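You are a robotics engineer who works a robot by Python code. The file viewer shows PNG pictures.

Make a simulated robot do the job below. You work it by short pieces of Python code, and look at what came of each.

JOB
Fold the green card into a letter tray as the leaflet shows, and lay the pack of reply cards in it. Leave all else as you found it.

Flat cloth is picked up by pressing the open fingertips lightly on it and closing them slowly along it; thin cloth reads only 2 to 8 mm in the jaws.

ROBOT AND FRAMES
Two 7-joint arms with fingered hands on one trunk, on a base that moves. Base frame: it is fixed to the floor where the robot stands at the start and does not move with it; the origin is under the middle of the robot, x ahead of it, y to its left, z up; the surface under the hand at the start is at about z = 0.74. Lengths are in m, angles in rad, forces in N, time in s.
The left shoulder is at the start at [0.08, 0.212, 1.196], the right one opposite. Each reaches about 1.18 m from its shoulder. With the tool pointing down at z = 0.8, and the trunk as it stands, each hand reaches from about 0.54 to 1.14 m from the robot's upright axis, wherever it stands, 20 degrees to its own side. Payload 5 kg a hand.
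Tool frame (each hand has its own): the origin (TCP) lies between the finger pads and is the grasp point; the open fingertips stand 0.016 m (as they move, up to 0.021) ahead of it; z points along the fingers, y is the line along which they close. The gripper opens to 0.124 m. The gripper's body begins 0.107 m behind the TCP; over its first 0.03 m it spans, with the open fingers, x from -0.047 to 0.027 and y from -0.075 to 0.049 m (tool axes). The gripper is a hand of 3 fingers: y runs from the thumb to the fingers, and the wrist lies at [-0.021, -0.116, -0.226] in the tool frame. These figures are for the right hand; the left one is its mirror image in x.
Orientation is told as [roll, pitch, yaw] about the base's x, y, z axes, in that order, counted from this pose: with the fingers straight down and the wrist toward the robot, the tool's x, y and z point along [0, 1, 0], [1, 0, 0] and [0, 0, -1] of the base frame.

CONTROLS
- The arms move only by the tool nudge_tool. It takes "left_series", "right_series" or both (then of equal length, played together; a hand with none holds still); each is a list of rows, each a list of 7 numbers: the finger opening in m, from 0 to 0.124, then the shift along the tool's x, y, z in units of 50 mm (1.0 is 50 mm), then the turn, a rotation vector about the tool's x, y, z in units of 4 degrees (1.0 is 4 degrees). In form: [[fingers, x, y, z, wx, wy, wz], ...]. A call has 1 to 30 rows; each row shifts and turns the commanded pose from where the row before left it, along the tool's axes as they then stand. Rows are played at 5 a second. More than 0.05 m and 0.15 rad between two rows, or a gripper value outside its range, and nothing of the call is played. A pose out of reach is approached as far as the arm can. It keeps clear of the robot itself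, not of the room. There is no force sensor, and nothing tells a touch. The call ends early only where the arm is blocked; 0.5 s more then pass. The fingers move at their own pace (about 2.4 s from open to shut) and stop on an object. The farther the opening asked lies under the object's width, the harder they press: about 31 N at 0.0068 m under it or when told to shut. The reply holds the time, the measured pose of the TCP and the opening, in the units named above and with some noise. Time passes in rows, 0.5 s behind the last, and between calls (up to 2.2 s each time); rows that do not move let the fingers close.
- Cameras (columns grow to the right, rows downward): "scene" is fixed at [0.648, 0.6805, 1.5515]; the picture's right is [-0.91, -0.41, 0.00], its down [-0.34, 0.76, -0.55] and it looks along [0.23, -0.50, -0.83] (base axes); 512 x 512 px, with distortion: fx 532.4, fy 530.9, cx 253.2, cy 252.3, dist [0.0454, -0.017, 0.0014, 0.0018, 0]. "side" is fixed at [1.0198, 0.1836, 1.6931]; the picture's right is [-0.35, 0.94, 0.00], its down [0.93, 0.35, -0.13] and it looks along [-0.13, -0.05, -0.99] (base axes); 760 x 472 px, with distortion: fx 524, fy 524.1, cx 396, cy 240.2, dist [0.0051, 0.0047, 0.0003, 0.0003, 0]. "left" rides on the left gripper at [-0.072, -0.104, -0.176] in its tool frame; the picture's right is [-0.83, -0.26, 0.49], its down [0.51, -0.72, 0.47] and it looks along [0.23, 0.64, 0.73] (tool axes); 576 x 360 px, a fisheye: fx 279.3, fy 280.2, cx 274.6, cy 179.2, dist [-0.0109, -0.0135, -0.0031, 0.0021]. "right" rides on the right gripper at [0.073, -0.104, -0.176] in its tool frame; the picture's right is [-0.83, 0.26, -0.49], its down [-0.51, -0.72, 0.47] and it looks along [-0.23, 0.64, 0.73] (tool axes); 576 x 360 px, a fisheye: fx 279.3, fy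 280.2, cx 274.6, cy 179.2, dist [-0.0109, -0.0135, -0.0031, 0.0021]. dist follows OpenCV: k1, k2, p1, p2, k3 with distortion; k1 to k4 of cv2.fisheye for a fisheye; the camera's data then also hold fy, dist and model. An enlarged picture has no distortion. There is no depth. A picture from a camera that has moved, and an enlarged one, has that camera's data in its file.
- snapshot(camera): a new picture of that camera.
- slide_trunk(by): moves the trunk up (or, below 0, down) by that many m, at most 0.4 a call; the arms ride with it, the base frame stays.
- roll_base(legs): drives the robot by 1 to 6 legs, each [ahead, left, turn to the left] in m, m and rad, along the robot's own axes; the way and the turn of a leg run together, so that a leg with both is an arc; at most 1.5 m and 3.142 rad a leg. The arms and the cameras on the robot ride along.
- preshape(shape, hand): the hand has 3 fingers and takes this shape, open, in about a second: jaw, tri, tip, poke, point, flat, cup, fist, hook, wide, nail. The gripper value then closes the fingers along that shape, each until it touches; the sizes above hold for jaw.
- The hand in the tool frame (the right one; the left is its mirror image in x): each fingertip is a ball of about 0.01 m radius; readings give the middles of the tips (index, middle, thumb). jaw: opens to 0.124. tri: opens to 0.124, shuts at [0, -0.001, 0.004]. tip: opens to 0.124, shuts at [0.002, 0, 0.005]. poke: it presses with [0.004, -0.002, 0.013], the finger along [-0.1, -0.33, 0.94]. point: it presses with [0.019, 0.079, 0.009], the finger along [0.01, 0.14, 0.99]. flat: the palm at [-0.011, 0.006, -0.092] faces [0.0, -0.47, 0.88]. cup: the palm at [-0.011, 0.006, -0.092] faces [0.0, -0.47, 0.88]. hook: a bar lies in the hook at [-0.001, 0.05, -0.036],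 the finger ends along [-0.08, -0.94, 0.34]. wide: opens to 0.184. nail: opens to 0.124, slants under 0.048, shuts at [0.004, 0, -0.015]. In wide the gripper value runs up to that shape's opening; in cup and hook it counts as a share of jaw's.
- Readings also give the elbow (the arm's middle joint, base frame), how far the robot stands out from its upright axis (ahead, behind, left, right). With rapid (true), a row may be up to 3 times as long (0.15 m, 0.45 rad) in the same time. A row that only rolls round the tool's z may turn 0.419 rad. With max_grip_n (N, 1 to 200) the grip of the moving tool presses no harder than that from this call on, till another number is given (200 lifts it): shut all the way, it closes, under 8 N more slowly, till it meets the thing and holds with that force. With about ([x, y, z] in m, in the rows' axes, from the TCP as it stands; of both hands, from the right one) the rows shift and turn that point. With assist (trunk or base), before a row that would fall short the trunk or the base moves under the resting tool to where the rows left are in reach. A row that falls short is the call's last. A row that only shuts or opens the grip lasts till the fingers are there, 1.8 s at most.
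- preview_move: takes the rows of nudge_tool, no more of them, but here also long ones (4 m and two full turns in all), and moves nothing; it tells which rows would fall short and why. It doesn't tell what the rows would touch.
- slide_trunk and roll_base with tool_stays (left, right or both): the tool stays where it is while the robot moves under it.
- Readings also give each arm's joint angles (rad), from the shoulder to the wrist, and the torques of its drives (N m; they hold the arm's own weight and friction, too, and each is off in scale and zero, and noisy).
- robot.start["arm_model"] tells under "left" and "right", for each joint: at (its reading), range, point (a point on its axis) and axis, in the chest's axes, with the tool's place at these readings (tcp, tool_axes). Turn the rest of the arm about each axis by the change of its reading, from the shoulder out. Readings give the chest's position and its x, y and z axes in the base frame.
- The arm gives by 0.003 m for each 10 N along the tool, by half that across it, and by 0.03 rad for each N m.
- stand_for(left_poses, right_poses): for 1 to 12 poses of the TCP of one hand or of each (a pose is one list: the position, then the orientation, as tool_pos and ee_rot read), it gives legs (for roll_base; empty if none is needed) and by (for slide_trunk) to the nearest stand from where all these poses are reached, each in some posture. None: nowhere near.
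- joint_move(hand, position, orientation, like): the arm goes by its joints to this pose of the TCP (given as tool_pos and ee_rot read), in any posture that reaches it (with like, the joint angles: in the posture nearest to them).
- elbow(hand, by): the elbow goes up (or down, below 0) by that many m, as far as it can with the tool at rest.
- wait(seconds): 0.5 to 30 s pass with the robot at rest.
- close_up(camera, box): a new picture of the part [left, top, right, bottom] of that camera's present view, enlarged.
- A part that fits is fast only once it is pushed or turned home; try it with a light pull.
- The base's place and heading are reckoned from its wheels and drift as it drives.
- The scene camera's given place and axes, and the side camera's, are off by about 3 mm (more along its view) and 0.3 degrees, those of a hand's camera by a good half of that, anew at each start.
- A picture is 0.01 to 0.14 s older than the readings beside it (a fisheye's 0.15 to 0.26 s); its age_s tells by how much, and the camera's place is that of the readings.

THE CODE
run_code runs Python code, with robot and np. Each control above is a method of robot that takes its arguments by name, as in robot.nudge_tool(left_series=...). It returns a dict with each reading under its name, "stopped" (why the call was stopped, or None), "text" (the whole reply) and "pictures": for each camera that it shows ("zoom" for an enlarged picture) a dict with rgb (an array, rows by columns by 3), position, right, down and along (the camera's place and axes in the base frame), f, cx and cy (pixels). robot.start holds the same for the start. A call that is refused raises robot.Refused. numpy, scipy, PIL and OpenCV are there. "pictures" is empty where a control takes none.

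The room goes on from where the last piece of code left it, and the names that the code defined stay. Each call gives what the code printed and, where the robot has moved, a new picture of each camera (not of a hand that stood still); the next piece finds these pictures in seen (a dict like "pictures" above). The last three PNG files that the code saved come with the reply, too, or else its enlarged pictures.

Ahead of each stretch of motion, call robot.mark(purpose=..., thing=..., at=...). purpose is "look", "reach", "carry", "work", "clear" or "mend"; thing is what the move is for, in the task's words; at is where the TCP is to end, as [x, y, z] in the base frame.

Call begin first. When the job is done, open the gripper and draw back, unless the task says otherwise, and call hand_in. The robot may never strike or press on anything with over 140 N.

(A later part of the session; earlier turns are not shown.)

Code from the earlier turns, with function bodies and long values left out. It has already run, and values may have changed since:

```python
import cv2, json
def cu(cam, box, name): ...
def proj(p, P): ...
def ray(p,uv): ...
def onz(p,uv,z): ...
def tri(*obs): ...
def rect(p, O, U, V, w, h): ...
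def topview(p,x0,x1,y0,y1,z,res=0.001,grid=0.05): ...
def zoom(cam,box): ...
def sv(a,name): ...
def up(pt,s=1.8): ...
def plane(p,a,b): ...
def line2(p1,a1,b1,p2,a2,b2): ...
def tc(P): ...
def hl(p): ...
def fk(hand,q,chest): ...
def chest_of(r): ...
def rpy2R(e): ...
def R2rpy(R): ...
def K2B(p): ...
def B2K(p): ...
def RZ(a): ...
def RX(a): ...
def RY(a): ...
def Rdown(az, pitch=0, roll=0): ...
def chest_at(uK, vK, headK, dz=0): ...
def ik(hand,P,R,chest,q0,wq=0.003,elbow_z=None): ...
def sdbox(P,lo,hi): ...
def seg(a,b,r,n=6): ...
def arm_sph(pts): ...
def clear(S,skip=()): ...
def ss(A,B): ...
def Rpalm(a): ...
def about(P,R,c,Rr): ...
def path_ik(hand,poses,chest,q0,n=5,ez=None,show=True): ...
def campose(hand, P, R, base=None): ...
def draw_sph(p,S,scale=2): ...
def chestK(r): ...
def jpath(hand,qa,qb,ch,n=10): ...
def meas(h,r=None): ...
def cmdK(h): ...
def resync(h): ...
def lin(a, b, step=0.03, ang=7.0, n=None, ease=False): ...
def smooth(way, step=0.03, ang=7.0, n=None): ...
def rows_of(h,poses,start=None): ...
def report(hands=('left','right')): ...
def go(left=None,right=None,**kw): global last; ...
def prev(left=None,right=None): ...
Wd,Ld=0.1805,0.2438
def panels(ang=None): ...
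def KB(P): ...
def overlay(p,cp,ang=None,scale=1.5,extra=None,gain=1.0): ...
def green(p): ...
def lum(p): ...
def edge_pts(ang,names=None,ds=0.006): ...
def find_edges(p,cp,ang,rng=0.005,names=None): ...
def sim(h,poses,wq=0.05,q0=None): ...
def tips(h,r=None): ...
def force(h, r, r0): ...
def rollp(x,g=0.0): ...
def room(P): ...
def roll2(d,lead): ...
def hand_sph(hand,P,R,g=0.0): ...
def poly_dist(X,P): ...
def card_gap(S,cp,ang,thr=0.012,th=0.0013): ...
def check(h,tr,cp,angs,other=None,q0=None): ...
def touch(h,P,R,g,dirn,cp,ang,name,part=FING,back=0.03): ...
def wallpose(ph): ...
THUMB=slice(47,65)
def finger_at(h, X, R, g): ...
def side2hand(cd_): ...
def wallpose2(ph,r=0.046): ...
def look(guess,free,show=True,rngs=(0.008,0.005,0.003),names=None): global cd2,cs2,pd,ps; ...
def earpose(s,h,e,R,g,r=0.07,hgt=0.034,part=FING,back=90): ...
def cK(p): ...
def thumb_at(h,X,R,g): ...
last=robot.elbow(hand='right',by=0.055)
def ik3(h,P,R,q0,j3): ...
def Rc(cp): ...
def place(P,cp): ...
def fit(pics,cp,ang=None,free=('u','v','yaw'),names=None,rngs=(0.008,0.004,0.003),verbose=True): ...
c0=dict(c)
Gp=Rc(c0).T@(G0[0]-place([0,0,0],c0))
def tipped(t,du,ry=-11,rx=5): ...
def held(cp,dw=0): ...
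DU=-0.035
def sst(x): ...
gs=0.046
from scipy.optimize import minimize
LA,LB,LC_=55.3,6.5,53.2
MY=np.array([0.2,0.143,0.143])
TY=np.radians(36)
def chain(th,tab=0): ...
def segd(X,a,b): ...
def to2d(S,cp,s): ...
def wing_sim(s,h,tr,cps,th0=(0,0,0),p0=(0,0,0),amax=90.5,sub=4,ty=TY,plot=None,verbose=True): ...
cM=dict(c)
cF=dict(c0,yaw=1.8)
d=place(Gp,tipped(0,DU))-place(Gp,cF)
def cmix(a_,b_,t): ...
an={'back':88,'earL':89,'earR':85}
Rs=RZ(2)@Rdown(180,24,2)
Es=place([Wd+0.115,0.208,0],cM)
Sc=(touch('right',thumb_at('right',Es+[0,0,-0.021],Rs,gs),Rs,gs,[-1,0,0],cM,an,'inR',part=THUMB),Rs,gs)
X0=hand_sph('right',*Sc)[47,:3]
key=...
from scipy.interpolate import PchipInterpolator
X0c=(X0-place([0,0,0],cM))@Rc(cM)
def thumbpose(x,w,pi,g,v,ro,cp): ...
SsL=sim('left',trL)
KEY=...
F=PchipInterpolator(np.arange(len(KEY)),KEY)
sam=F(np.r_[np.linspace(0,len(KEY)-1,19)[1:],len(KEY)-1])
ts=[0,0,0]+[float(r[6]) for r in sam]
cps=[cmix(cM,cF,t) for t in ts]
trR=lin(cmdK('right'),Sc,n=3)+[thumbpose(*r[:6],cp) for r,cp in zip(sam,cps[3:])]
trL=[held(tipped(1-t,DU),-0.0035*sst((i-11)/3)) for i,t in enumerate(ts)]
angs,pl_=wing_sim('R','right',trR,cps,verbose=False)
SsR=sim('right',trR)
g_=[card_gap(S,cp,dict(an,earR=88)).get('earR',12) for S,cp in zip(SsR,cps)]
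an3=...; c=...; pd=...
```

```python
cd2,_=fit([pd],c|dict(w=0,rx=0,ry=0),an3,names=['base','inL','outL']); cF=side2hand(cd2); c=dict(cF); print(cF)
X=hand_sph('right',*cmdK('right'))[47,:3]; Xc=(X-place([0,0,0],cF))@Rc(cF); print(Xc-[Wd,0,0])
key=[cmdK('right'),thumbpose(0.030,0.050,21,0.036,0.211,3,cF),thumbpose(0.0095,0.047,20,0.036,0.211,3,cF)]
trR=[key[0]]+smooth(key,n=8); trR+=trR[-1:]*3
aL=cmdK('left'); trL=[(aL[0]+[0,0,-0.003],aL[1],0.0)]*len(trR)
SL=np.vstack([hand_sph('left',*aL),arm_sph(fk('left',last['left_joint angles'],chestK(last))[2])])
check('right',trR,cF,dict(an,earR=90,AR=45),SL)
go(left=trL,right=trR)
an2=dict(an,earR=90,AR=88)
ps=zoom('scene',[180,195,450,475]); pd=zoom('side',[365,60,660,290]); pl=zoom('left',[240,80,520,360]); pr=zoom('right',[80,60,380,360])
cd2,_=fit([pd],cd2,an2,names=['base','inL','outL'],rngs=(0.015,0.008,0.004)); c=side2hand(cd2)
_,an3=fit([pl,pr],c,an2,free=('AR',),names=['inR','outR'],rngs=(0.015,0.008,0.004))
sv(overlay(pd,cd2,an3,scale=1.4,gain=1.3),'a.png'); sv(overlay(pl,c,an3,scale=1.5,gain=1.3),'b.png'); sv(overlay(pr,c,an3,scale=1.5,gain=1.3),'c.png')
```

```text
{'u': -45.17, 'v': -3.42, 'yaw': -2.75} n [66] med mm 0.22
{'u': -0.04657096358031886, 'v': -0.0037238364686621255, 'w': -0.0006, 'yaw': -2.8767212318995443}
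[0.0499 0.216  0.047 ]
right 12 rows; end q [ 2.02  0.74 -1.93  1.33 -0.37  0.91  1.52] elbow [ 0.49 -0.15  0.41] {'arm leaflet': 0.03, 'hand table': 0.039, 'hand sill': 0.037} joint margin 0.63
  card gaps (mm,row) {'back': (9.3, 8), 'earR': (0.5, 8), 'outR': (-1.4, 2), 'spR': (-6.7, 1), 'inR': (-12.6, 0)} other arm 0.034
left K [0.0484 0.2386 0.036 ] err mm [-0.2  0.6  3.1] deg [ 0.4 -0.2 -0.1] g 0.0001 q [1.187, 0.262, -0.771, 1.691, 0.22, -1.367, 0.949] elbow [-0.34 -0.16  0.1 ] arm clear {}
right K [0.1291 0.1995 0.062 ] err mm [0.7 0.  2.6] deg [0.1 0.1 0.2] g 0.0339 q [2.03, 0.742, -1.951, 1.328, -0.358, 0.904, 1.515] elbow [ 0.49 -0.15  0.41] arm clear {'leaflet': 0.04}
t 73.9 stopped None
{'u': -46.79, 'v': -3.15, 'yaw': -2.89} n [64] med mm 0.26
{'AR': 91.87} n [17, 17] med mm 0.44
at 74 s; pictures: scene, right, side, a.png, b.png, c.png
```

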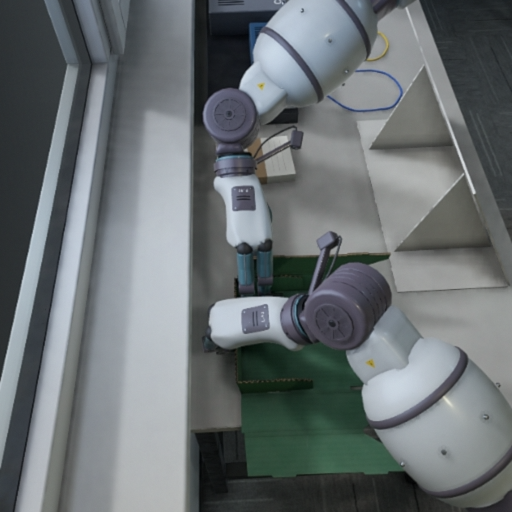

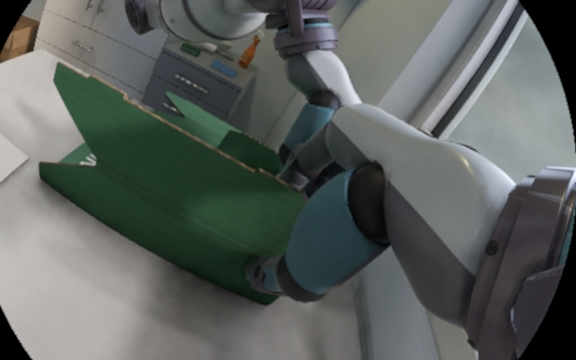

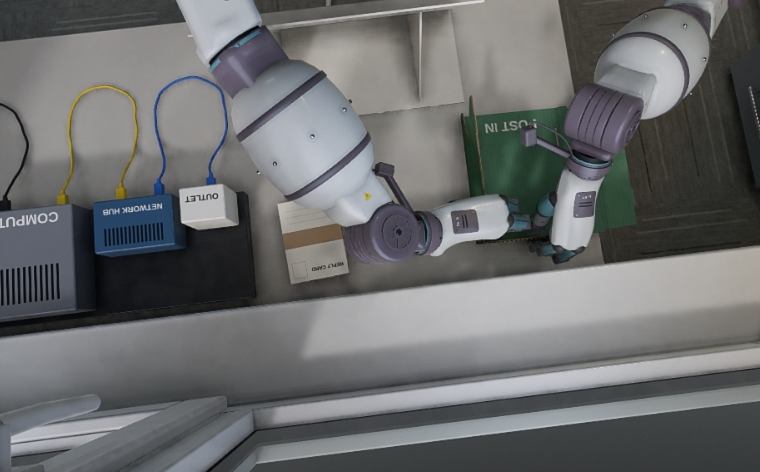

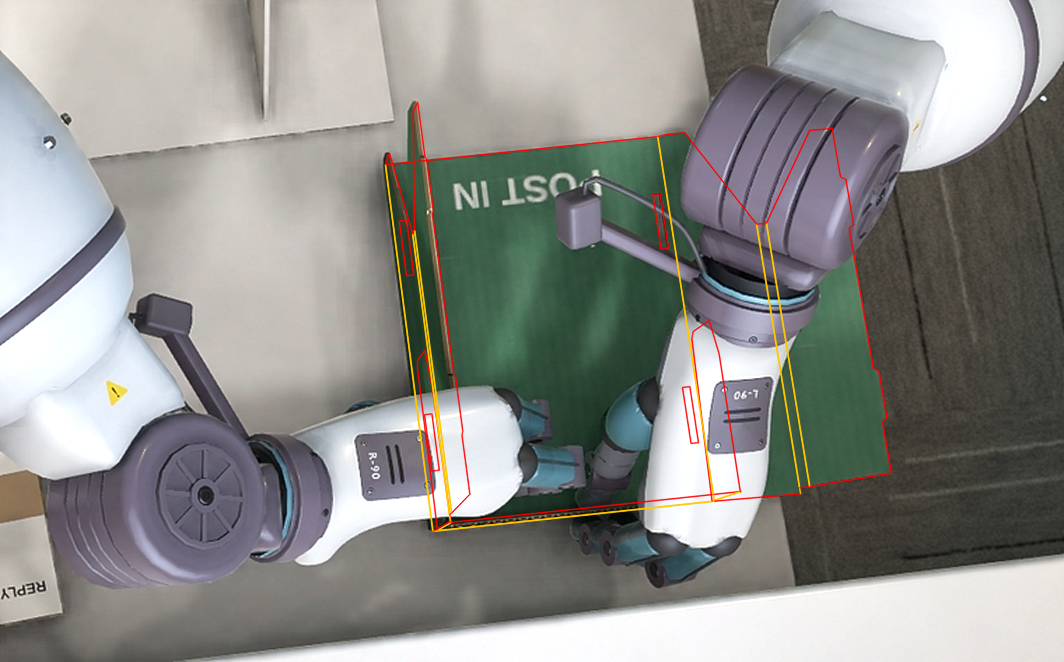

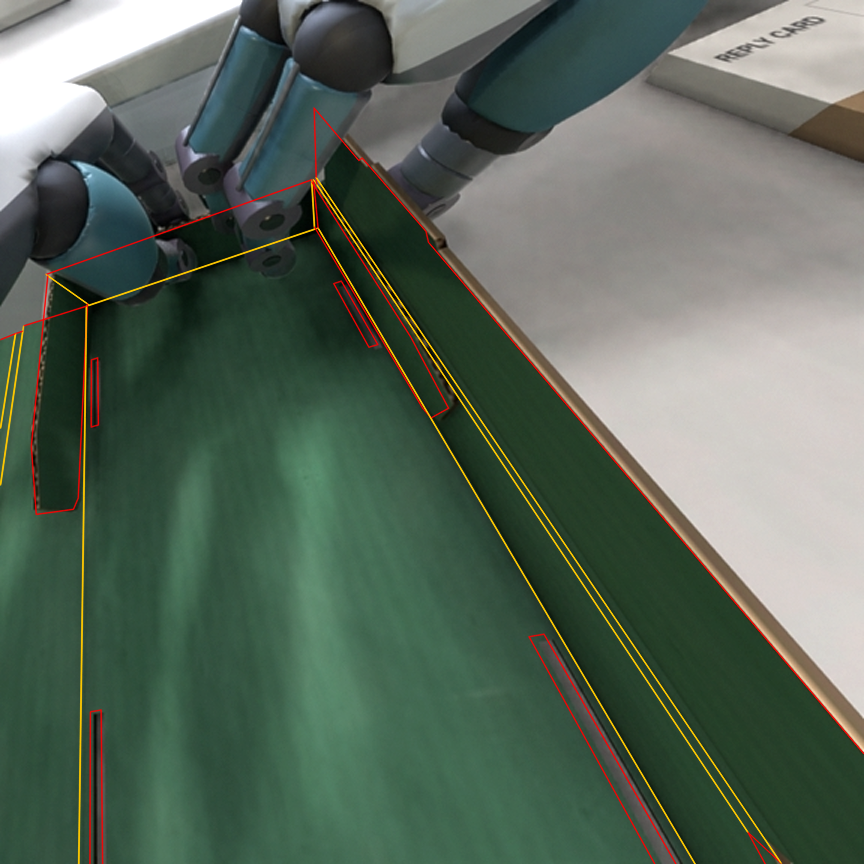

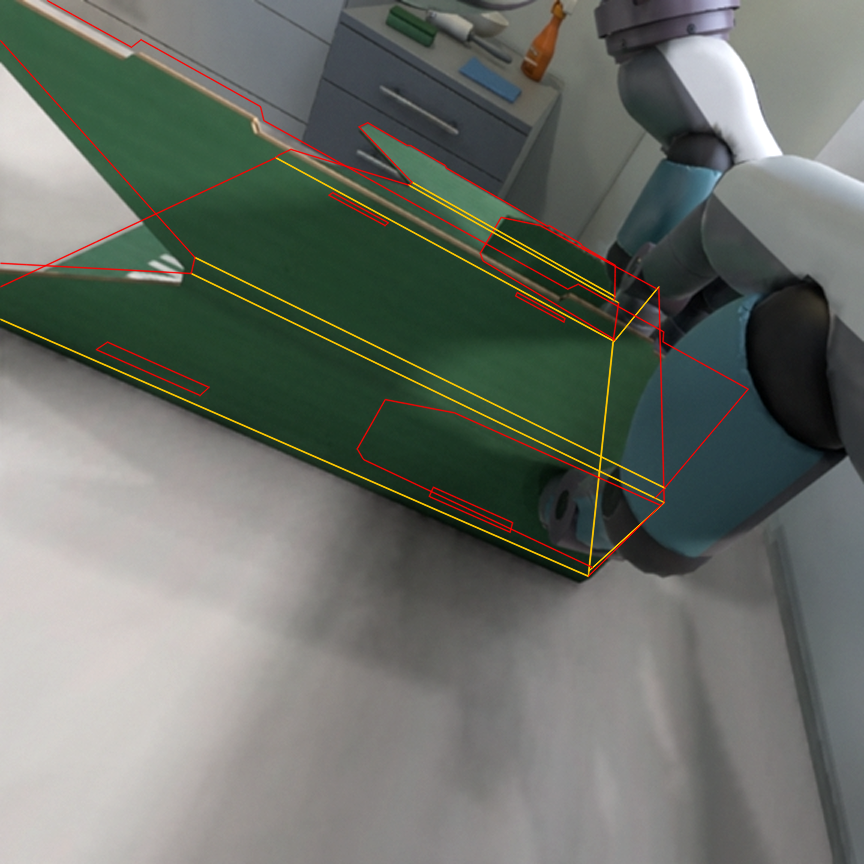

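```python
def wing_sim(s,h,tr,cps,th0=(0,0,0),p0=(0,0,0),amax=91,sub=3,tyd=22,hard=0.17,plot=None,verbose=True,mu=0.0):
    th=np.radians(np.array(th0,float)); p=np.radians(np.array(p0,float)); k=np.array([0.21,0.15,0.15])/np.radians(35); ty=np.radians(tyd); H=hard/(1-hard)
    out=[]; prevS=None; frames=[]
    for i,t in enumerate(tr):
        cp=cps[i] if isinstance(cps,list) else cps
        S1=to2d(hand_sph(h,*t),cp,s)[4:]; S1=np.delete(S1,[4,5,6,7,8],0)
        for f in (np.linspace(0,1,sub+1)[1:] if prevS is not None else [1]):
            S=S1 if prevS is None else prevS+(S1-prevS)*f
            def pen(x):
                C=chain(x); return np.max([np.maximum(0,S[:,2]+1.25-segd(S[:,:2],C[j],C[j+1])) for j in range(3)],0)
            def flow(x):
                e=x-p; hi=ty+H*p; lo=-ty
                return (np.maximum(0,e-hi)+np.minimum(0,e-lo))/(1+H)
            def E(x):
                dp=flow(x); el=(k*(0.5*(x-p-dp)**2+np.abs(dp)*ty+H*(p*np.maximum(dp,0)+0.5*dp*dp))).sum()
                q=pen(x); e2=(q[:4].max()**2+q[4:38].max()**2+q[38:].max()**2)*0.5*0.004+0.5*30*max(0,x[0]-np.radians(amax))**2
                T=chain(x,3.2)[3]; fl=1.25 if T[0]>7.9 else -1.2
                if T[0]>0: e2+=0.5*0.03*max(0,fl-T[1])**2
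                return el+e2
            for _ in range(3): th=minimize(E,th,method='L-BFGS-B',bounds=[(x-0.1,x+0.1) for x in th],options=dict(ftol=1e-12,gtol=1e-7)).x
            p=p+flow(th)
        prevS=S1; pn=pen(th); out.append(np.degrees(th)); C=chain(th,3.2); frames.append((C,S1))
        d=(C[3]-C[2])/np.linalg.norm(C[3]-C[2])
        if verbose: print(i,np.round(np.degrees(th)),'tab',np.round(C[3],1),'r %.0f'%((S1[4,:2]-C[2])@d),'N fing %.1f thumb %.1f palm %.1f'%(4*pn[4:38].max(),4*pn[38:].max(),4*pn[:4].max()))
    if plot:
        idx=np.unique(np.linspace(0,len(tr)-1,12).astype(int)); im=np.full((3*330,4*380,3),255,np.uint8)
        for n,i in enumerate(idx):
            C,S=frames[i]; o=np.array([(n%4)*380+230,(n//4)*330+300]); f=lambda X:tuple(int(v) for v in o+np.array([X[0],-X[1]])*1.4)
            cv2.line(im,f([0,0]),f([90,0]),(0,120,0),3); cv2.line(im,f([2.5,3]),f([2.5,52]),(150,150,0),1)
            for j in range(3): cv2.line(im,f(C[j]),f(C[j+1]),(0,160,0),3)
            for q in S: cv2.circle(im,f(q),int(q[2]*1.4),(60,60,200),1)
            cv2.putText(im,str(i),f([-150,10]),0,0.7,(0,0,0))
        sv(im,plot)
    return out,np.degrees(p)
def sidepose(s,cp,x,w,pi,g,v,ro=0,tip=13):
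    # x: inward from the side crease (mm), w: height (mm) of the index tip (13) or thumb tip (47)
    h='left' if s=='L' else 'right'; R=RZ(cp['yaw'])@Rdown(0 if s=='L' else 180,pi,ro)
    X=place([x/1000 if s=='L' else Wd-x/1000,v,w/1000],cp)
    return (X-hand_sph(h,[0,0,0],R,g)[tip,:3],R,g)
def keypath(s,cp,KEY,per=3,tip=13):
    KEY=np.array(KEY,float); F=PchipInterpolator(np.arange(len(KEY)),KEY)
    return [sidepose(s,cp,*r,tip=tip) for r in F(np.linspace(0,len(KEY)-1,per*(len(KEY)-1)+1))]
K5=[[-84,78,20,0.045,0.13],[-50,86,20,0.045,0.13],[-12,93,20,0.045,0.13],[18,86,22,0.042,0.13],[34,70,22,0.036,0.13],[42,54,16,0.034,0.13],[39,37,6,0.029,0.13],[29,25,0,0.019,0.13],[17,20,-2,0.006,0.13]]
tr=keypath('L',c,K5)
angs,pp=wing_sim('L','left',tr,c,th0=(58,0,0),p0=(58,0,0),plot='a.png'); print(pp)
```

```text
0 [58.  0.  0.] tab [-62.6 100.2] r 49 N fing 0.0 thumb 0.0 palm 0.0
1 [59.  1.  1.] tab [-59.3 102.2] r 44 N fing 0.1 thumb 0.0 palm 0.0
2 [63.  3.  3.] tab [-47.9 107.9] r 38 N fing 0.3 thumb 0.0 palm 0.0
3 [66.  6.  5.] tab [-36.1 112. ] r 34 N fing 0.4 thumb 0.0 palm 0.0
4 [70.  9.  8.] tab [-22.4 114.8] r 31 N fing 0.7 thumb 0.0 palm 0.0
5 [74. 12. 11.] tab [ -8.2 115.7] r 31 N fing 0.9 thumb 0.0 palm 0.0
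6 [58. -0. -0.] tab [-62.6 100.2] r 23 N fing 0.0 thumb 0.0 palm 0.0
7 [58. -0. -0.] tab [-62.6 100.2] r 17 N fing 0.0 thumb 0.0 palm 0.0
8 [61.  1.  1.] tab [-56.2 104. ] r 13 N fing 0.0 thumb 0.2 palm 0.0
9 [66.  3.  2.] tab [-44.7 109.3] r 13 N fing 0.0 thumb 0.6 palm 0.0
10 [71.  3.  1.] tab [-34.4 113. ] r 11 N fing 0.0 thumb 1.2 palm 0.0
11 [77.  2. -0.] tab [-25.7 115.4] r 6 N fing 0.0 thumb 1.9 palm 0.0
12 [81. -0. -0.] tab [-17.9 116.8] r 2 N fing 0.0 thumb 2.7 palm 0.0
13 [85. -0. -0.] tab [-10.1 117.8] r -1 N fing 0.0 thumb 3.5 palm 0.0
14 [88. -0. -0.] tab [ -3.6 118.1] r -4 N fing 0.0 thumb 4.2 palm 0.0
15 [90. -0. -0.] tab [ -0.6 118.2] r -8 N fing 0.0 thumb 4.8 palm 0.0
16 [90. -0. -0.] tab [ -0.7 118.2] r -14 N fing 0.0 thumb 5.1 palm 0.0
17 [89. -0. -0.] tab [ -1.1 118.2] r -20 N fing 0.0 thumb 5.4 palm 0.0
18 [90. -0. -0.] tab [ -0.7 118.2] r -25 N fing 0.0 thumb 5.8 palm 0.0
19 [90. -0. -0.] tab [ -0.8 118.2] r -30 N fing 0.0 thumb 6.2 palm 0.0
20 [89. -0. -0.] tab [ -2.4 118.2] r -34 N fing 0.0 thumb 6.6 palm 0.0
21 [88. -0. -0.] tab [ -3.6 118.1] r -38 N fing 0.0 thumb 6.9 palm 0.0
22 [88. -0. -0.] tab [ -3.6 118.1] r -40 N fing 0.0 thumb 7.4 palm 0.0
23 [89. -0. -0.] tab [ -3.  118.2] r -41 N fing 0.0 thumb 7.9 palm 0.0
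24 [89. -0. -0.] tab [ -1.8 118.2] r -42 N fing 0.0 thumb 8.5 palm 0.0
[58.  0.  0.]
at 74 s; pictures: a.png
```

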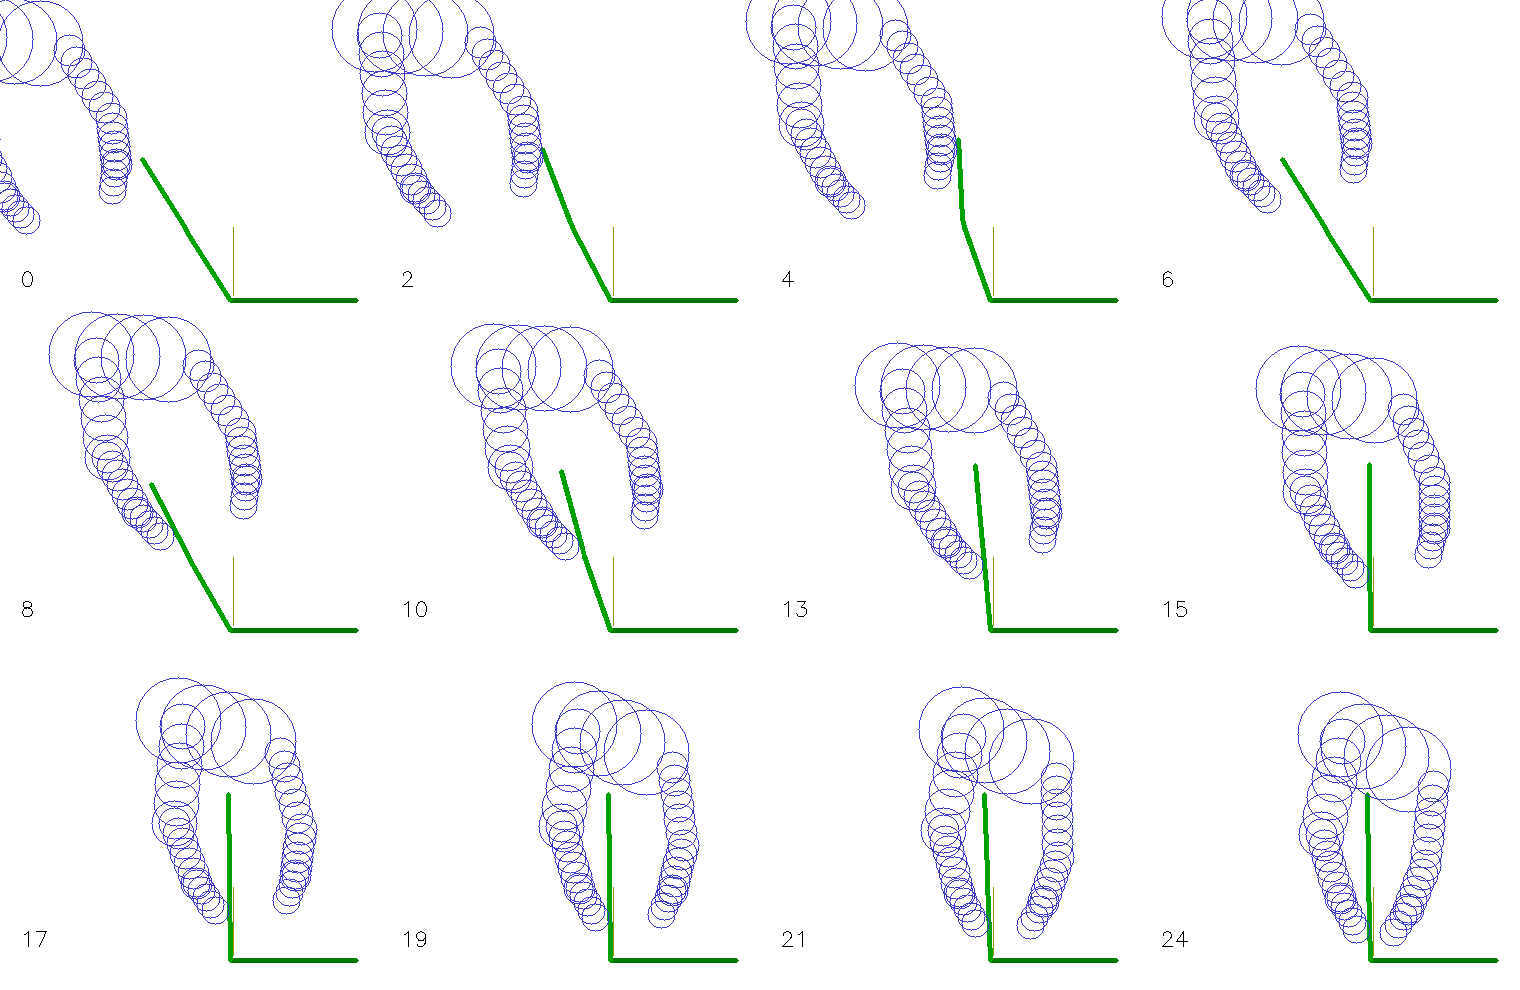

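```python
def wing_sim(s,h,tr,cps,th0=(0,0,0),p0=(0,0,0),amax=91,sub=5,tyd=22,hard=0.17,plot=None,verbose=True,every=1):
    th=np.radians(np.array(th0,float)); p=np.radians(np.array(p0,float)); k=np.array([0.21,0.15,0.15])/np.radians(35); ty=np.radians(tyd); H=hard/(1-hard)
    out=[]; prevS=None; frames=[]
    for i,t in enumerate(tr):
        cp=cps[i] if isinstance(cps,list) else cps
        S1=to2d(hand_sph(h,*t),cp,s)[4:]; S1=np.delete(S1,[4,5,6,7,8],0)
        for f in (np.linspace(0,1,sub+1)[1:] if prevS is not None else [1]):
            S=S1 if prevS is None else prevS+(S1-prevS)*f
            def pen(x):
                C=chain(x); return np.max([np.maximum(0,S[:,2]+1.25-segd(S[:,:2],C[j],C[j+1])) for j in range(3)],0)
            def flow(x):
                e=x-p; hi=ty+H*p; lo=-ty
                return (np.maximum(0,e-hi)+np.minimum(0,e-lo))/(1+H)
            def E(x):
                dp=flow(x); el=(k*(0.5*(x-p-dp)**2+np.abs(dp)*ty+H*(p*np.maximum(dp,0)+0.5*dp*dp))).sum()
                q=pen(x); e2=(q[:4].max()**2+q[4:38].max()**2+q[38:].max()**2)*0.5*0.004+0.5*30*max(0,x[0]-np.radians(amax))**2
                T=chain(x,3.2)[3]; fl=1.25 if T[0]>7.9 else -1.2
                if T[0]>0: e2+=0.5*0.03*max(0,fl-T[1])**2
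                return el+e2
            for _ in range(25):
                t0=th; th=minimize(E,th,method='L-BFGS-B',bounds=[(x-0.02,x+0.02) for x in th],options=dict(ftol=1e-11,gtol=1e-6)).x
                if np.abs(th-t0).max()<0.019: break
            p=p+flow(th)
        prevS=S1; pn=pen(th); out.append(np.degrees(th)); C=chain(th,3.2); frames.append((C,S1))
        d=(C[3]-C[2])/np.linalg.norm(C[3]-C[2])
        if verbose and i%every==0: print(i,np.round(np.degrees(th)),'tab',np.round(C[3],1),'r %.0f'%((S1[4,:2]-C[2])@d),'N fing %.1f thumb %.1f palm %.1f'%(4*pn[4:38].max(),4*pn[38:].max(),4*pn[:4].max()))
    if plot:
        idx=np.unique(np.linspace(0,len(tr)-1,12).astype(int)); im=np.full((3*330,4*380,3),255,np.uint8)
        for n,i in enumerate(idx):
            C,S=frames[i]; o=np.array([(n%4)*380+230,(n//4)*330+300]); f=lambda X:tuple(int(v) for v in o+np.array([X[0],-X[1]])*1.4)
            cv2.line(im,f([0,0]),f([90,0]),(0,120,0),3); cv2.line(im,f([2.5,3]),f([2.5,52]),(150,150,0),1)
            for j in range(3): cv2.line(im,f(C[j]),f(C[j+1]),(0,160,0),3)
            for q in S: cv2.circle(im,f(q),int(q[2]*1.4),(60,60,200),1)
            cv2.putText(im,str(i),f([-150,10]),0,0.7,(0,0,0))
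        sv(im,plot)
    return out,np.degrees(p)
K5=[[-84,78,20,0.045,0.13],[-50,84,20,0.045,0.13],[-12,92,20,0.045,0.13],[18,88,22,0.042,0.13],[34,72,22,0.036,0.13],[42,54,16,0.034,0.13],[39,37,6,0.029,0.13],[29,25,0,0.019,0.13],[17,20,-2,0.006,0.13]]
tr=keypath('L',c,K5)
angs,pp=wing_sim('L','left',tr,c,th0=(58,0,0),p0=(58,0,0),plot='a.png'); print(pp)
```

```text
0 [58.  0.  0.] tab [-62.6 100.2] r 49 N fing 0.0 thumb 0.0 palm 0.0
1 [59.  1.  1.] tab [-59.4 102.2] r 44 N fing 0.1 thumb 0.0 palm 0.0
2 [63.  3.  3.] tab [-48.4 107.7] r 37 N fing 0.2 thumb 0.0 palm 0.0
3 [66.  6.  6.] tab [-36.1 111.9] r 32 N fing 0.5 thumb 0.0 palm 0.0
4 [70.  9.  8.] tab [-22.6 114.8] r 29 N fing 0.7 thumb 0.0 palm 0.0
5 [75. 12. 11.] tab [ -8.1 115.8] r 29 N fing 0.9 thumb 0.0 palm 0.0
6 [81. 13. 11.] tab [  5.5 115.7] r 29 N fing 1.6 thumb 0.0 palm 0.0
7 [86. 16. 13.] tab [ 21.2 112.6] r 28 N fing 2.0 thumb 0.0 palm 0.0
8 [90. 19. 16.] tab [ 35.3 107.4] r 27 N fing 2.5 thumb 0.0 palm 0.0
9 [91. 28. 19.] tab [46.  98.8] r 28 N fing 2.9 thumb 0.0 palm 0.0
10 [89. 42. 21.] tab [52.5 87.3] r 30 N fing 3.0 thumb 0.0 palm 0.0
11 [80. 54. 32.] tab [50.  71.8] r 38 N fing 2.7 thumb 0.0 palm 0.0
12 [82. 57. 37.] tab [53.7 62.4] r 37 N fing 2.8 thumb 0.7 palm 0.0
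13 [86. 60. 39.] tab [57.5 53.5] r 35 N fing 3.0 thumb 1.5 palm 0.0
14 [89. 63. 42.] tab [59.2 44.2] r 35 N fing 3.2 thumb 2.5 palm 0.0
15 [90. 67. 47.] tab [57.9 35.5] r 34 N fing 3.3 thumb 3.4 palm 0.0
16 [90. 70. 52.] tab [54.  27.8] r 35 N fing 3.3 thumb 4.3 palm 0.0
17 [90. 73. 57.] tab [49.1 21.1] r 36 N fing 3.3 thumb 5.0 palm 0.0
18 [90. 76. 62.] tab [44.4 15.6] r 37 N fing 3.3 thumb 5.8 palm 0.0
19 [89. 78. 66.] tab [38.9 11. ] r 38 N fing 3.4 thumb 6.7 palm 0.0
20 [88. 81. 71.] tab [32.4  7.3] r 38 N fing 3.4 thumb 7.5 palm 0.0
21 [88. 83. 76.] tab [26.3  4.4] r 39 N fing 3.5 thumb 8.2 palm 0.0
22 [87. 86. 80.] tab [20.6  2.2] r 38 N fing 3.6 thumb 9.1 palm 0.0
23 [86. 84. 87.] tab [14.9  1.2] r 38 N fing 4.3 thumb 11.5 palm 0.0
24 [86. 78. 99.] tab [9.2 1. ] r 39 N fing 5.1 thumb 13.9 palm 0.0
[58.     53.4172 64.0749]
at 74 s; pictures: a.png
```

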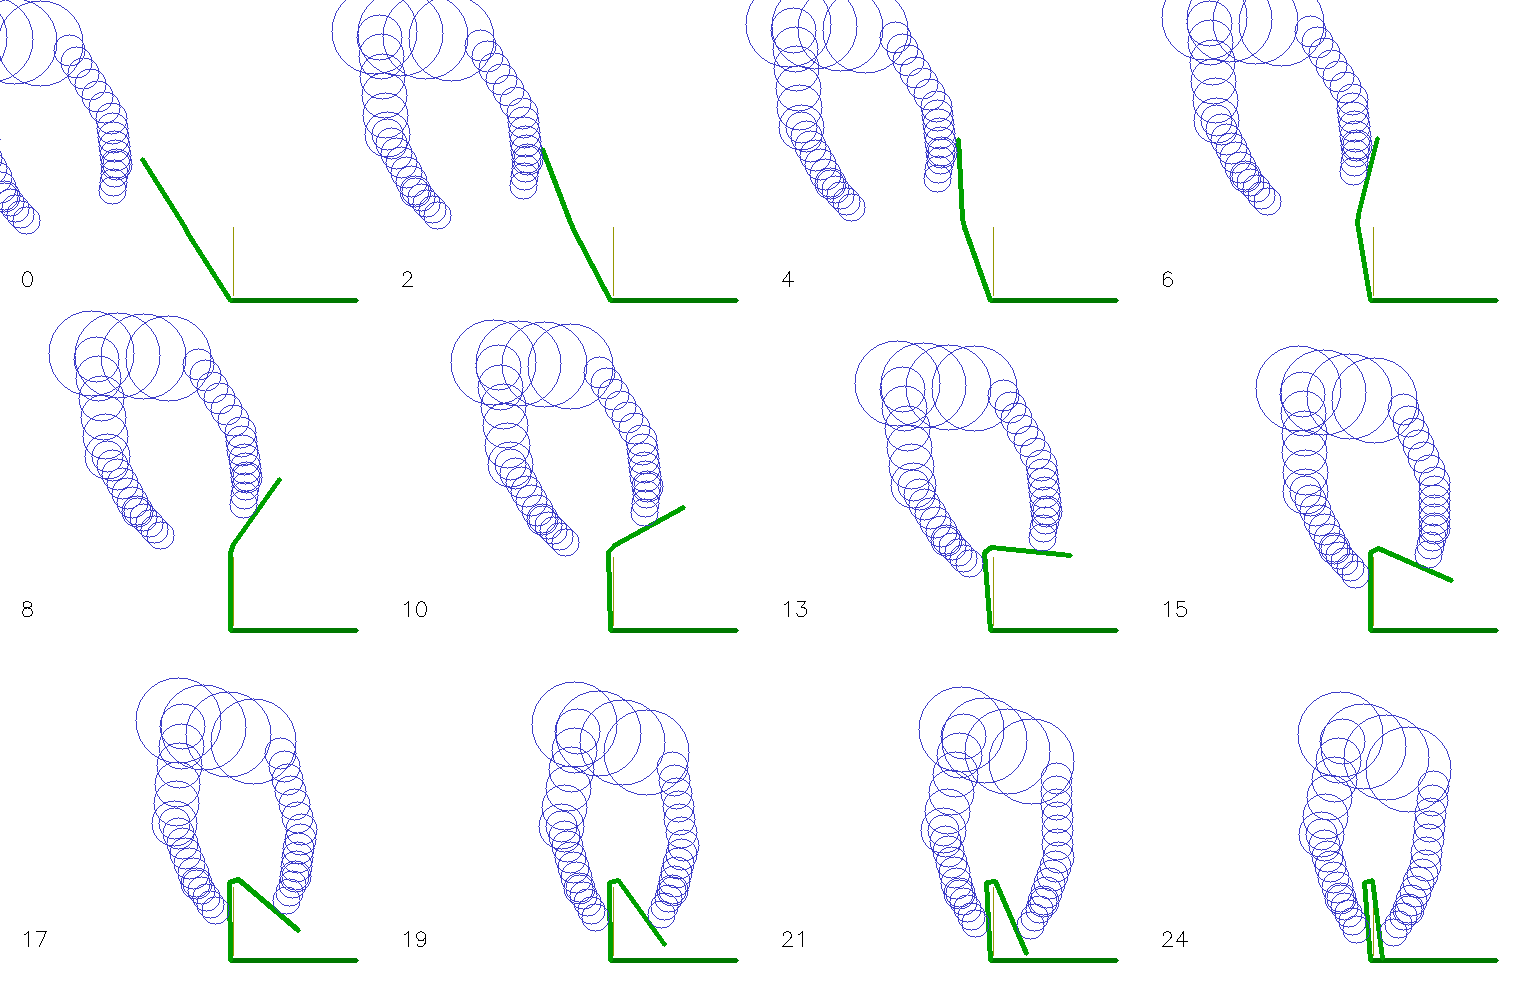

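```python
def quant(tr,g0):
    out=[]; g=g0
    for i,(P,R,x) in enumerate(tr):
        if abs(x-g)>=0.0035: g=x
        out.append((P,R,g))
    return out
an={'back':88,'earL':89,'earR':90,'AR':60}
a=cmdK('right'); Rh2=RZ(c['yaw'])@Rdown(178,8,3); Ph2=cK([0.134,0.183,0.0155])
wayR=[a,sidepose('R',c,-40,70,20,0.036,0.205,3,47),sidepose('R',c,-58,105,17,0.036,0.198,3,47),sidepose('R',c,-52,133,13,0.03,0.192,3,47),(cK([0.155,0.185,0.135]),Rh2,0.004),(Ph2+[0.002,0,0.06],Rh2,0),(Ph2+[0,0,0.012],Rh2,0)]
trR=smooth(wayR[:4],step=0.018)+smooth(wayR[3:],step=0.018); nR1=len(smooth(wayR[:4],step=0.018)); print(nR1,len(trR))
aL=cmdK('left'); Lu=(aL[0]+[0,0,0.006],aL[1],0.026)
Lsc=sidepose('L',c,-106,-20,36,0.04,0.13,0,47); Lpre=sidepose('L',c,-137,-16,36,0.04,0.13,0,47)
wayL=[Lu,(Lu[0]+[-0.012,-0.003,0.045],Rdown(84,6,-12),0.034),(cK([-0.03,0.2,0.085]),Rdown(48,20,-8),0.04),sidepose('L',c,-138,22,33,0.04,0.135,0,47),Lpre]
trL=[aL]*4+[(aL[0]+[0,0,0.006],aL[1],0.01),Lu]+smooth(wayL,step=0.022,ang=6); n=max(len(trL),len(trR)); print(len(trL))
trR=trR[:nR1]+smooth(wayR[3:],n=n-nR1); trL+=trL[-1:]*(n-len(trL))
trR=quant(trR,a[2]); trL=quant(trL,0); trR=[(P,R,0.0 if g<0.005 else g) for P,R,g in trR]
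SsR=check('right',trR,c,[dict(an,AR=max(60,90-8*i)) for i in range(n)]); SsL=check('left',trL,c,an,SsR); prev(left=trL,right=trR)
```

```text
6 16
25
right 25 rows; end q [ 2.13  0.68 -2.1   1.47 -0.55  0.71  1.75] elbow [ 0.47 -0.13  0.45] {'arm leaflet': 0.04, 'hand table': 0.015} joint margin 0.45
  card gaps (mm,row) {'inR': (0.6, 3), 'earR': (-1.0, 24), 'base': (11.1, 24)} other arm 1.000
left 25 rows; end q [ 1.01  0.66 -0.53  1.45  2.03 -1.27 -1.43] elbow [-0.52 -0.25  0.12] {'hand table': 0.019, 'hand sill': 0.017} joint margin 0.62
  card gaps (mm,row) {'back': (-2.8, 0), 'inL': (6.4, 24)} other arm 0.048
every row is in reach
left fingertips at the last pose, as now bent (base frame): [[0.617, 0.483, 0.748], [0.639, 0.493, 0.747], [0.618, 0.5, 0.738]]
right fingertips at the last pose, as now bent (base frame): [[0.759, 0.317, 0.77], [0.781, 0.327, 0.769], [0.789, 0.27, 0.763]]
at 74 s; pictures: scene, side
```

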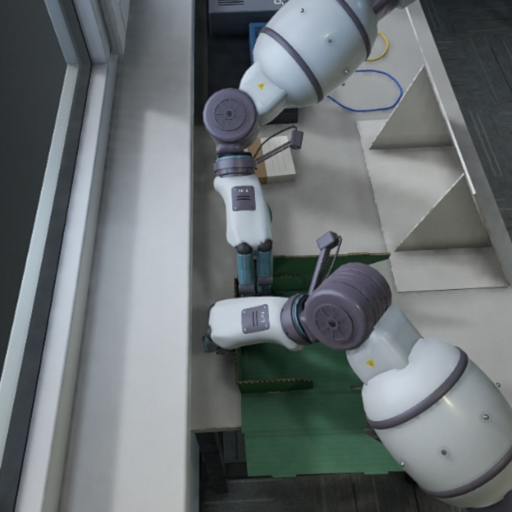

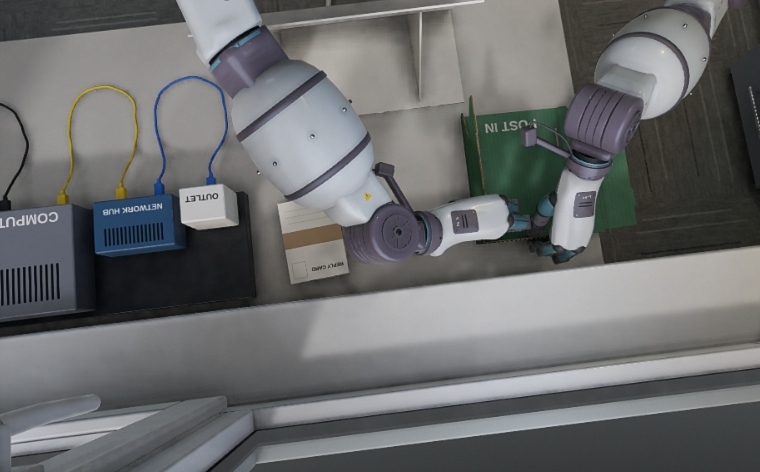

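```python
Rh2=RZ(c['yaw'])@Rdown(178,4,3); Ph2=cK([0.123,0.188,0.0155])
wayR=wayR[:4]+[(cK([0.148,0.188,0.135]),Rh2,0.004),(Ph2+[0.001,0,0.06],Rh2,0),(Ph2+[0,0,0.004],Rh2,0)]
Lpre=sidepose('L',c,-138,-16,36,0.04,0.118,0,47)
wayL=wayL[:3]+[sidepose('L',c,-140,22,33,0.04,0.125,0,47),Lpre]
trL=[aL]*4+[(aL[0]+[0,0,0.006],aL[1],0.01),Lu]+smooth(wayL,step=0.022,ang=6); n=len(trL)+1; trL+=trL[-1:]
trR=smooth(wayR[:4],step=0.018)+smooth(wayR[3:],n=n-nR1-3)+[(Ph2+[0,0,x],Rh2,0) for x in (-0.001,-0.005,-0.0075)]
trR=quant(trR,a[2]); trL=quant(trL,0); trR=[(P,R,0.0 if g<0.005 else g) for P,R,g in trR]
SsR=check('right',trR,c,[dict(an,AR=max(60,90-8*i)) for i in range(n)]); SsL=check('left',trL,c,an,SsR)
robot.mark(purpose='reach',thing='green card (left side wall; right hand presses the floor)',at=K2B(Lpre[0]).tolist())
go(left=trL,right=trR,max_grip_n=10); print(tips('right'))
ps=zoom('scene',[180,195,450,475]); pd=zoom('side',[385,60,680,290]); pl=zoom('left',[240,60,520,340]); pr=zoom('right',[80,60,380,360])
cd2,an3=fit([pd],cd2,an,free=('u','v','yaw','AR'),names=['base','inL','outL','inR','outR'],rngs=(0.015,0.008,0.004)); c=side2hand(cd2)
sv(overlay(pd,cd2,an3,scale=1.4,gain=1.3),'a.png'); sv(overlay(pl,c,an3,scale=1.5,gain=1.3),'b.png'); sv(overlay(pr,c,an3,scale=1.5,gain=1.3),'c.png')
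```

```text
right 26 rows; end q [ 2.13  0.62 -2.15  1.44 -0.59  0.69  1.81] elbow [ 0.44 -0.11  0.45] {'arm leaflet': 0.04, 'hand table': -0.004} joint margin 0.41
  card gaps (mm,row) {'inR': (0.6, 3), 'base': (-8.1, 25), 'earR': (2.1, 25)} other arm 1.000
left 26 rows; end q [ 0.99  0.68 -0.52  1.49  2.03 -1.25 -1.42] elbow [-0.53 -0.26  0.12] {'hand table': 0.019, 'hand sill': 0.017} joint margin 0.62
  card gaps (mm,row) {'back': (-2.8, 0), 'inL': (6.4, 24)} other arm 0.048
left K [-0.1573  0.1211  0.0024] err mm [ 0.   0.6 -1.6] deg [0.  0.  0.3] g 0.0383 q [1.026, 0.731, -0.614, 1.494, 2.105, -1.196, -1.449] elbow [-0.54 -0.25  0.14] arm clear {}
right K [0.0844 0.1781 0.0146] err mm [-0.2  0.3  7.2] deg [ 0.  -0.2  0. ] g 0.0002 q [2.142, 0.625, -2.135, 1.45, -0.614, 0.693, 1.831] elbow [ 0.45 -0.11  0.45] arm clear {}
t 80.3 stopped None
[[0.0776 0.1697 0.01  ]
 [0.0813 0.1941 0.0107]
 [0.0906 0.1784 0.0112]]
{'u': -47.07, 'v': -6.59, 'yaw': -1.86, 'AR': 58.09} n [147] med mm 0.45
at 80 s; pictures: scene, right, left, side, a.png, b.png, c.png
```

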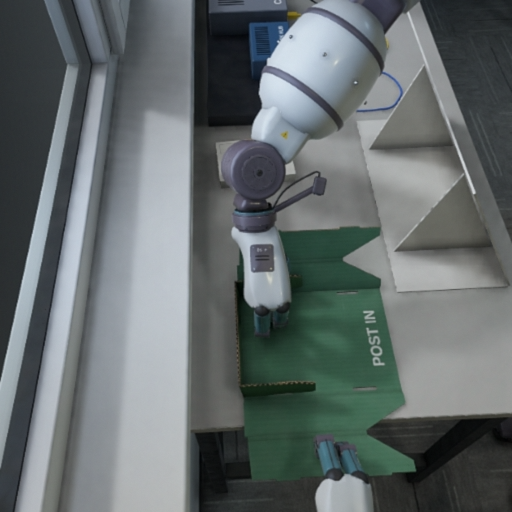

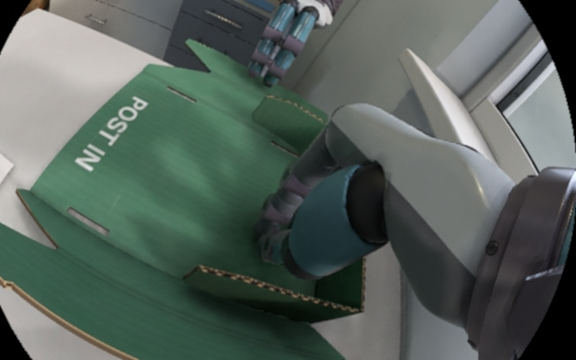

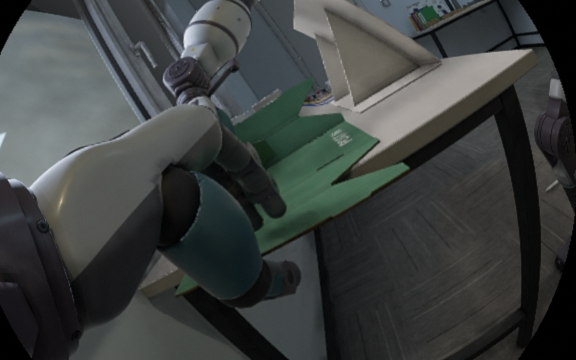

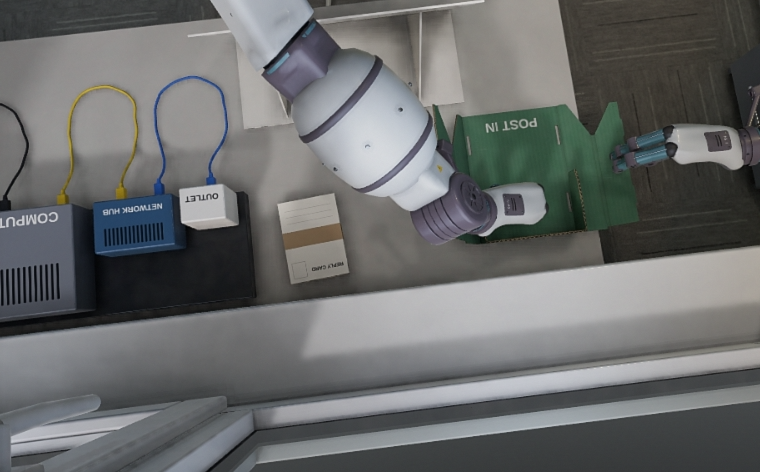

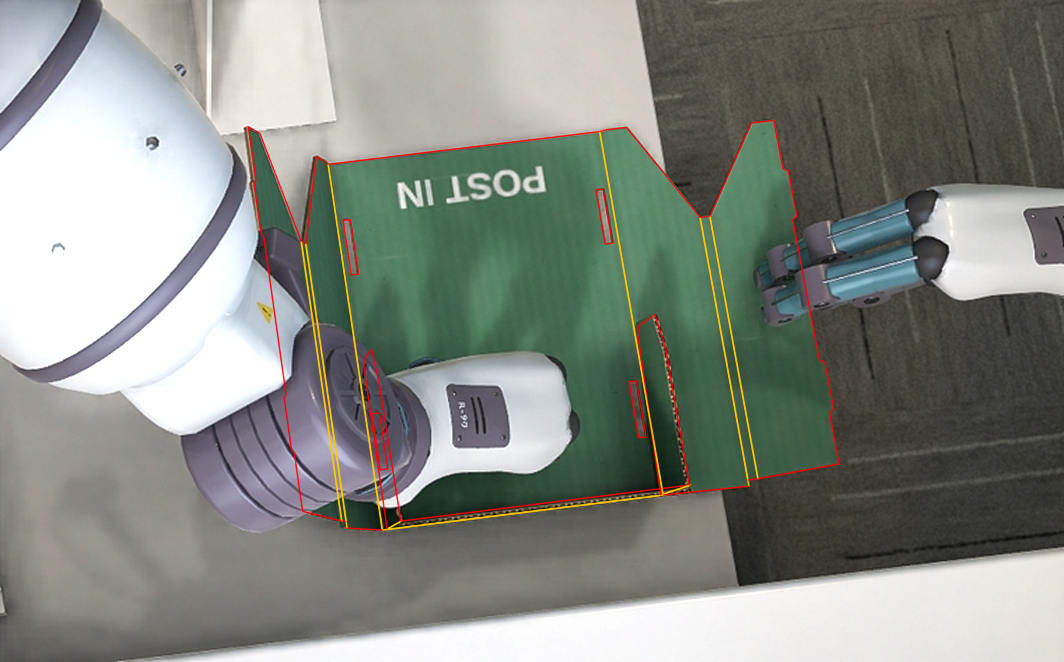

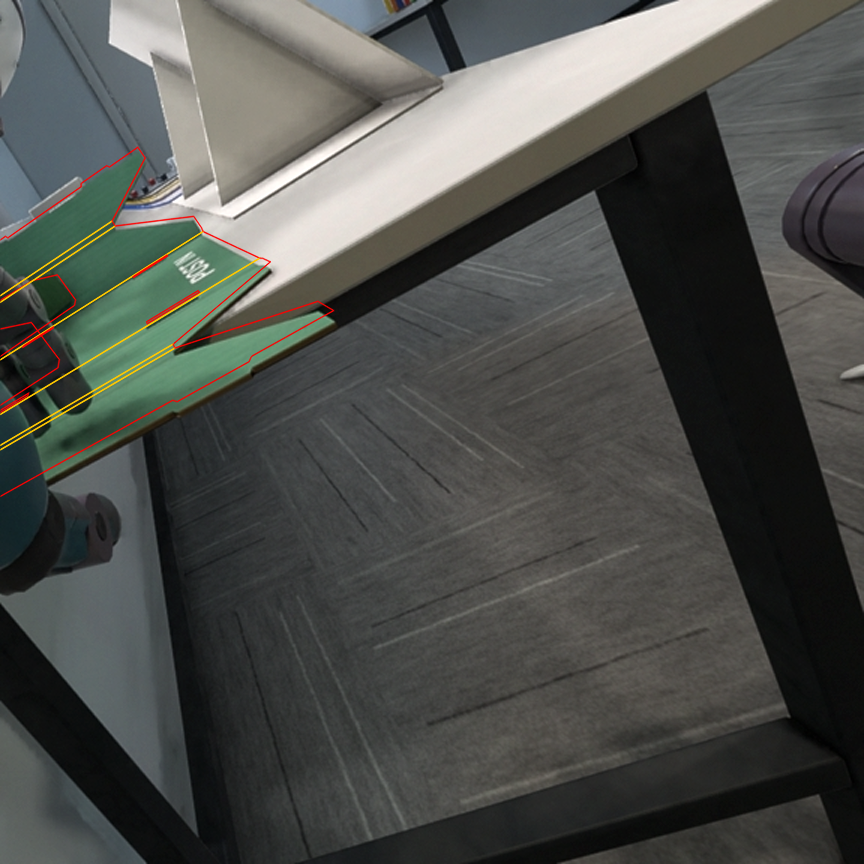

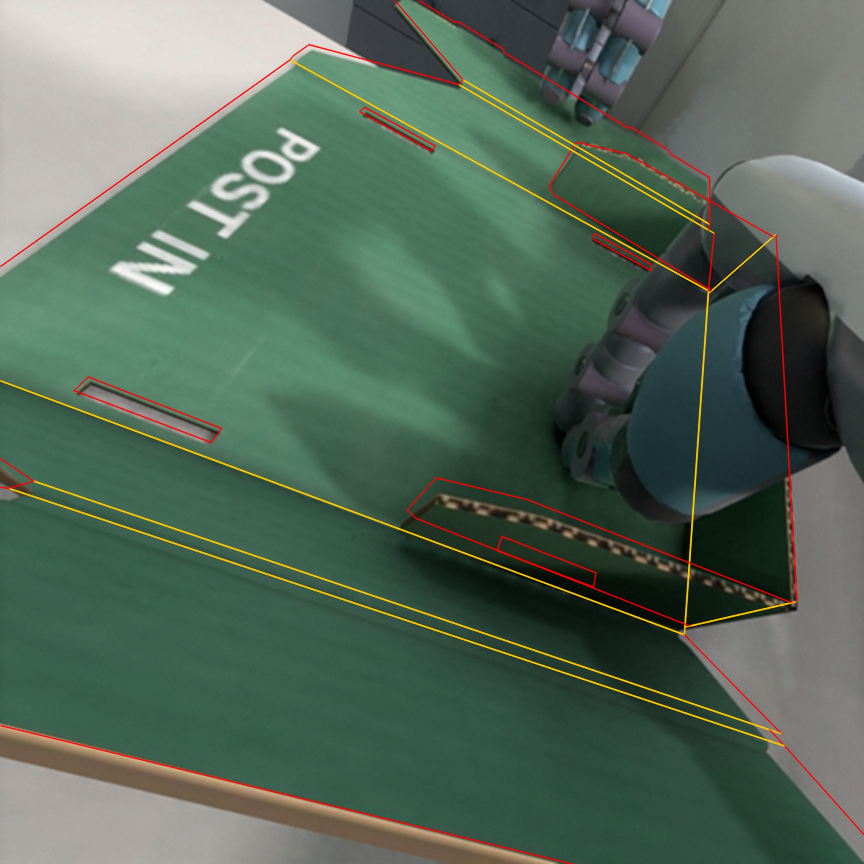

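```python
an=dict(an,AR=58)
SR=np.vstack([hand_sph('right',*meas('right')),arm_sph(fk('right',last['right_joint angles'],chestK(last))[2])])
K4=[[-112,-19,36,0.04,0.118],[-95,-5,34,0.04,0.118],[-79,16,30,0.04,0.118],[-62,36,26,0.036,0.118],[-46,47,23,0.036,0.118],[-29,50,21,0.036,0.118],[-10,47,20,0.036,0.118]]
tr=keypath('L',c,K4,per=3,tip=47); tr=quant(lin(cmdK('left'),tr[0],n=2)+tr[1:]+tr[-1:]*2,0.04)
angs,pp=wing_sim('L','left',tr,c,every=3); print(pp)
Ss=check('left',tr,c,[dict(an,AL=x[0],BL=x[1],CL=x[2]) for x in angs],SR)
if angs[-1][0]>85:
    robot.mark(purpose='work',thing='green card (step 4: raise the left side wall)',at=K2B(tr[-1][0]).tolist())
    go(left=tr); report(['right'])
    an2=dict(an,AL=90)
    pd=zoom('side',[385,60,680,290]); pl=zoom('left',[240,60,520,340]); pr=zoom('right',[80,20,400,340])
    cd2,_=fit([pd],cd2,an2,names=['base','inR','outR'],rngs=(0.008,0.004)); c=side2hand(cd2)
    sv(overlay(pd,cd2,an2,scale=1.4,gain=1.3),'a.png'); sv(overlay(pl,c,an2,scale=1.5,gain=1.3),'b.png'); sv(overlay(pr,c,an2,scale=1.5,gain=1.3),'c.png')
```

```text
0 [0. 0. 0.] tab [-118.2    0. ] r 13 N fing 0.0 thumb 0.0 palm 0.0
3 [4. 3. 3.] tab [-117.2   14.4] r -8 N fing 0.0 thumb 0.4 palm 0.0
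6 [13. 10.  9.] tab [-107.4   45.6] r -10 N fing 0.0 thumb 0.7 palm 0.0
9 [27. 13.  8.] tab [-91.3  71.8] r -6 N fing 0.0 thumb 1.9 palm 0.0
12 [49.  6.  2.] tab [-70.6  94.4] r -6 N fing 0.0 thumb 2.4 palm 0.0
15 [65.  3. -0.] tab [-47.5 108.2] r -4 N fing 0.0 thumb 3.0 palm 0.0
18 [83. -0. -0.] tab [-14.5 117.3] r 0 N fing 0.0 thumb 3.9 palm 0.0
21 [90. -0. -0.] tab [  0.9 118.2] r 4 N fing 0.0 thumb 4.3 palm 0.0
[56.8194  0.      0.    ]
left 22 rows; end q [ 1.25  0.66 -0.85  1.72  1.7  -1.07 -0.93] elbow [-0.51 -0.18  0.17] {'hand table': 0.016} joint margin 0.77
  card gaps (mm,row) {'spL': (-0.9, 16), 'inL': (-0.7, 12), 'outL': (-1.1, 19), 'earL': (10.4, 9)} other arm 0.047
left K [-0.0292  0.1127  0.0595] err mm [-0.3  2.2  0.1] deg [0.4 0.4 0.1] g 0.0361 q [1.258, 0.667, -0.855, 1.719, 1.698, -1.065, -0.925] elbow [-0.51 -0.18  0.18] arm clear {}
t 85.2 stopped None
right K [0.084  0.178  0.0146] err mm [-0.5  0.2  7.2] deg [ 0.1 -0.2  0.1] g 0.0002 q [2.14, 0.623, -2.135, 1.447, -0.614, 0.693, 1.831] elbow [ 0.45 -0.11  0.45] arm clear {}
t 85.2 stopped None
{'u': -46.63, 'v': -6.21, 'yaw': -2.05} n [78] med mm 0.39
at 85 s; pictures: scene, left, side, a.png, b.png, c.png
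```

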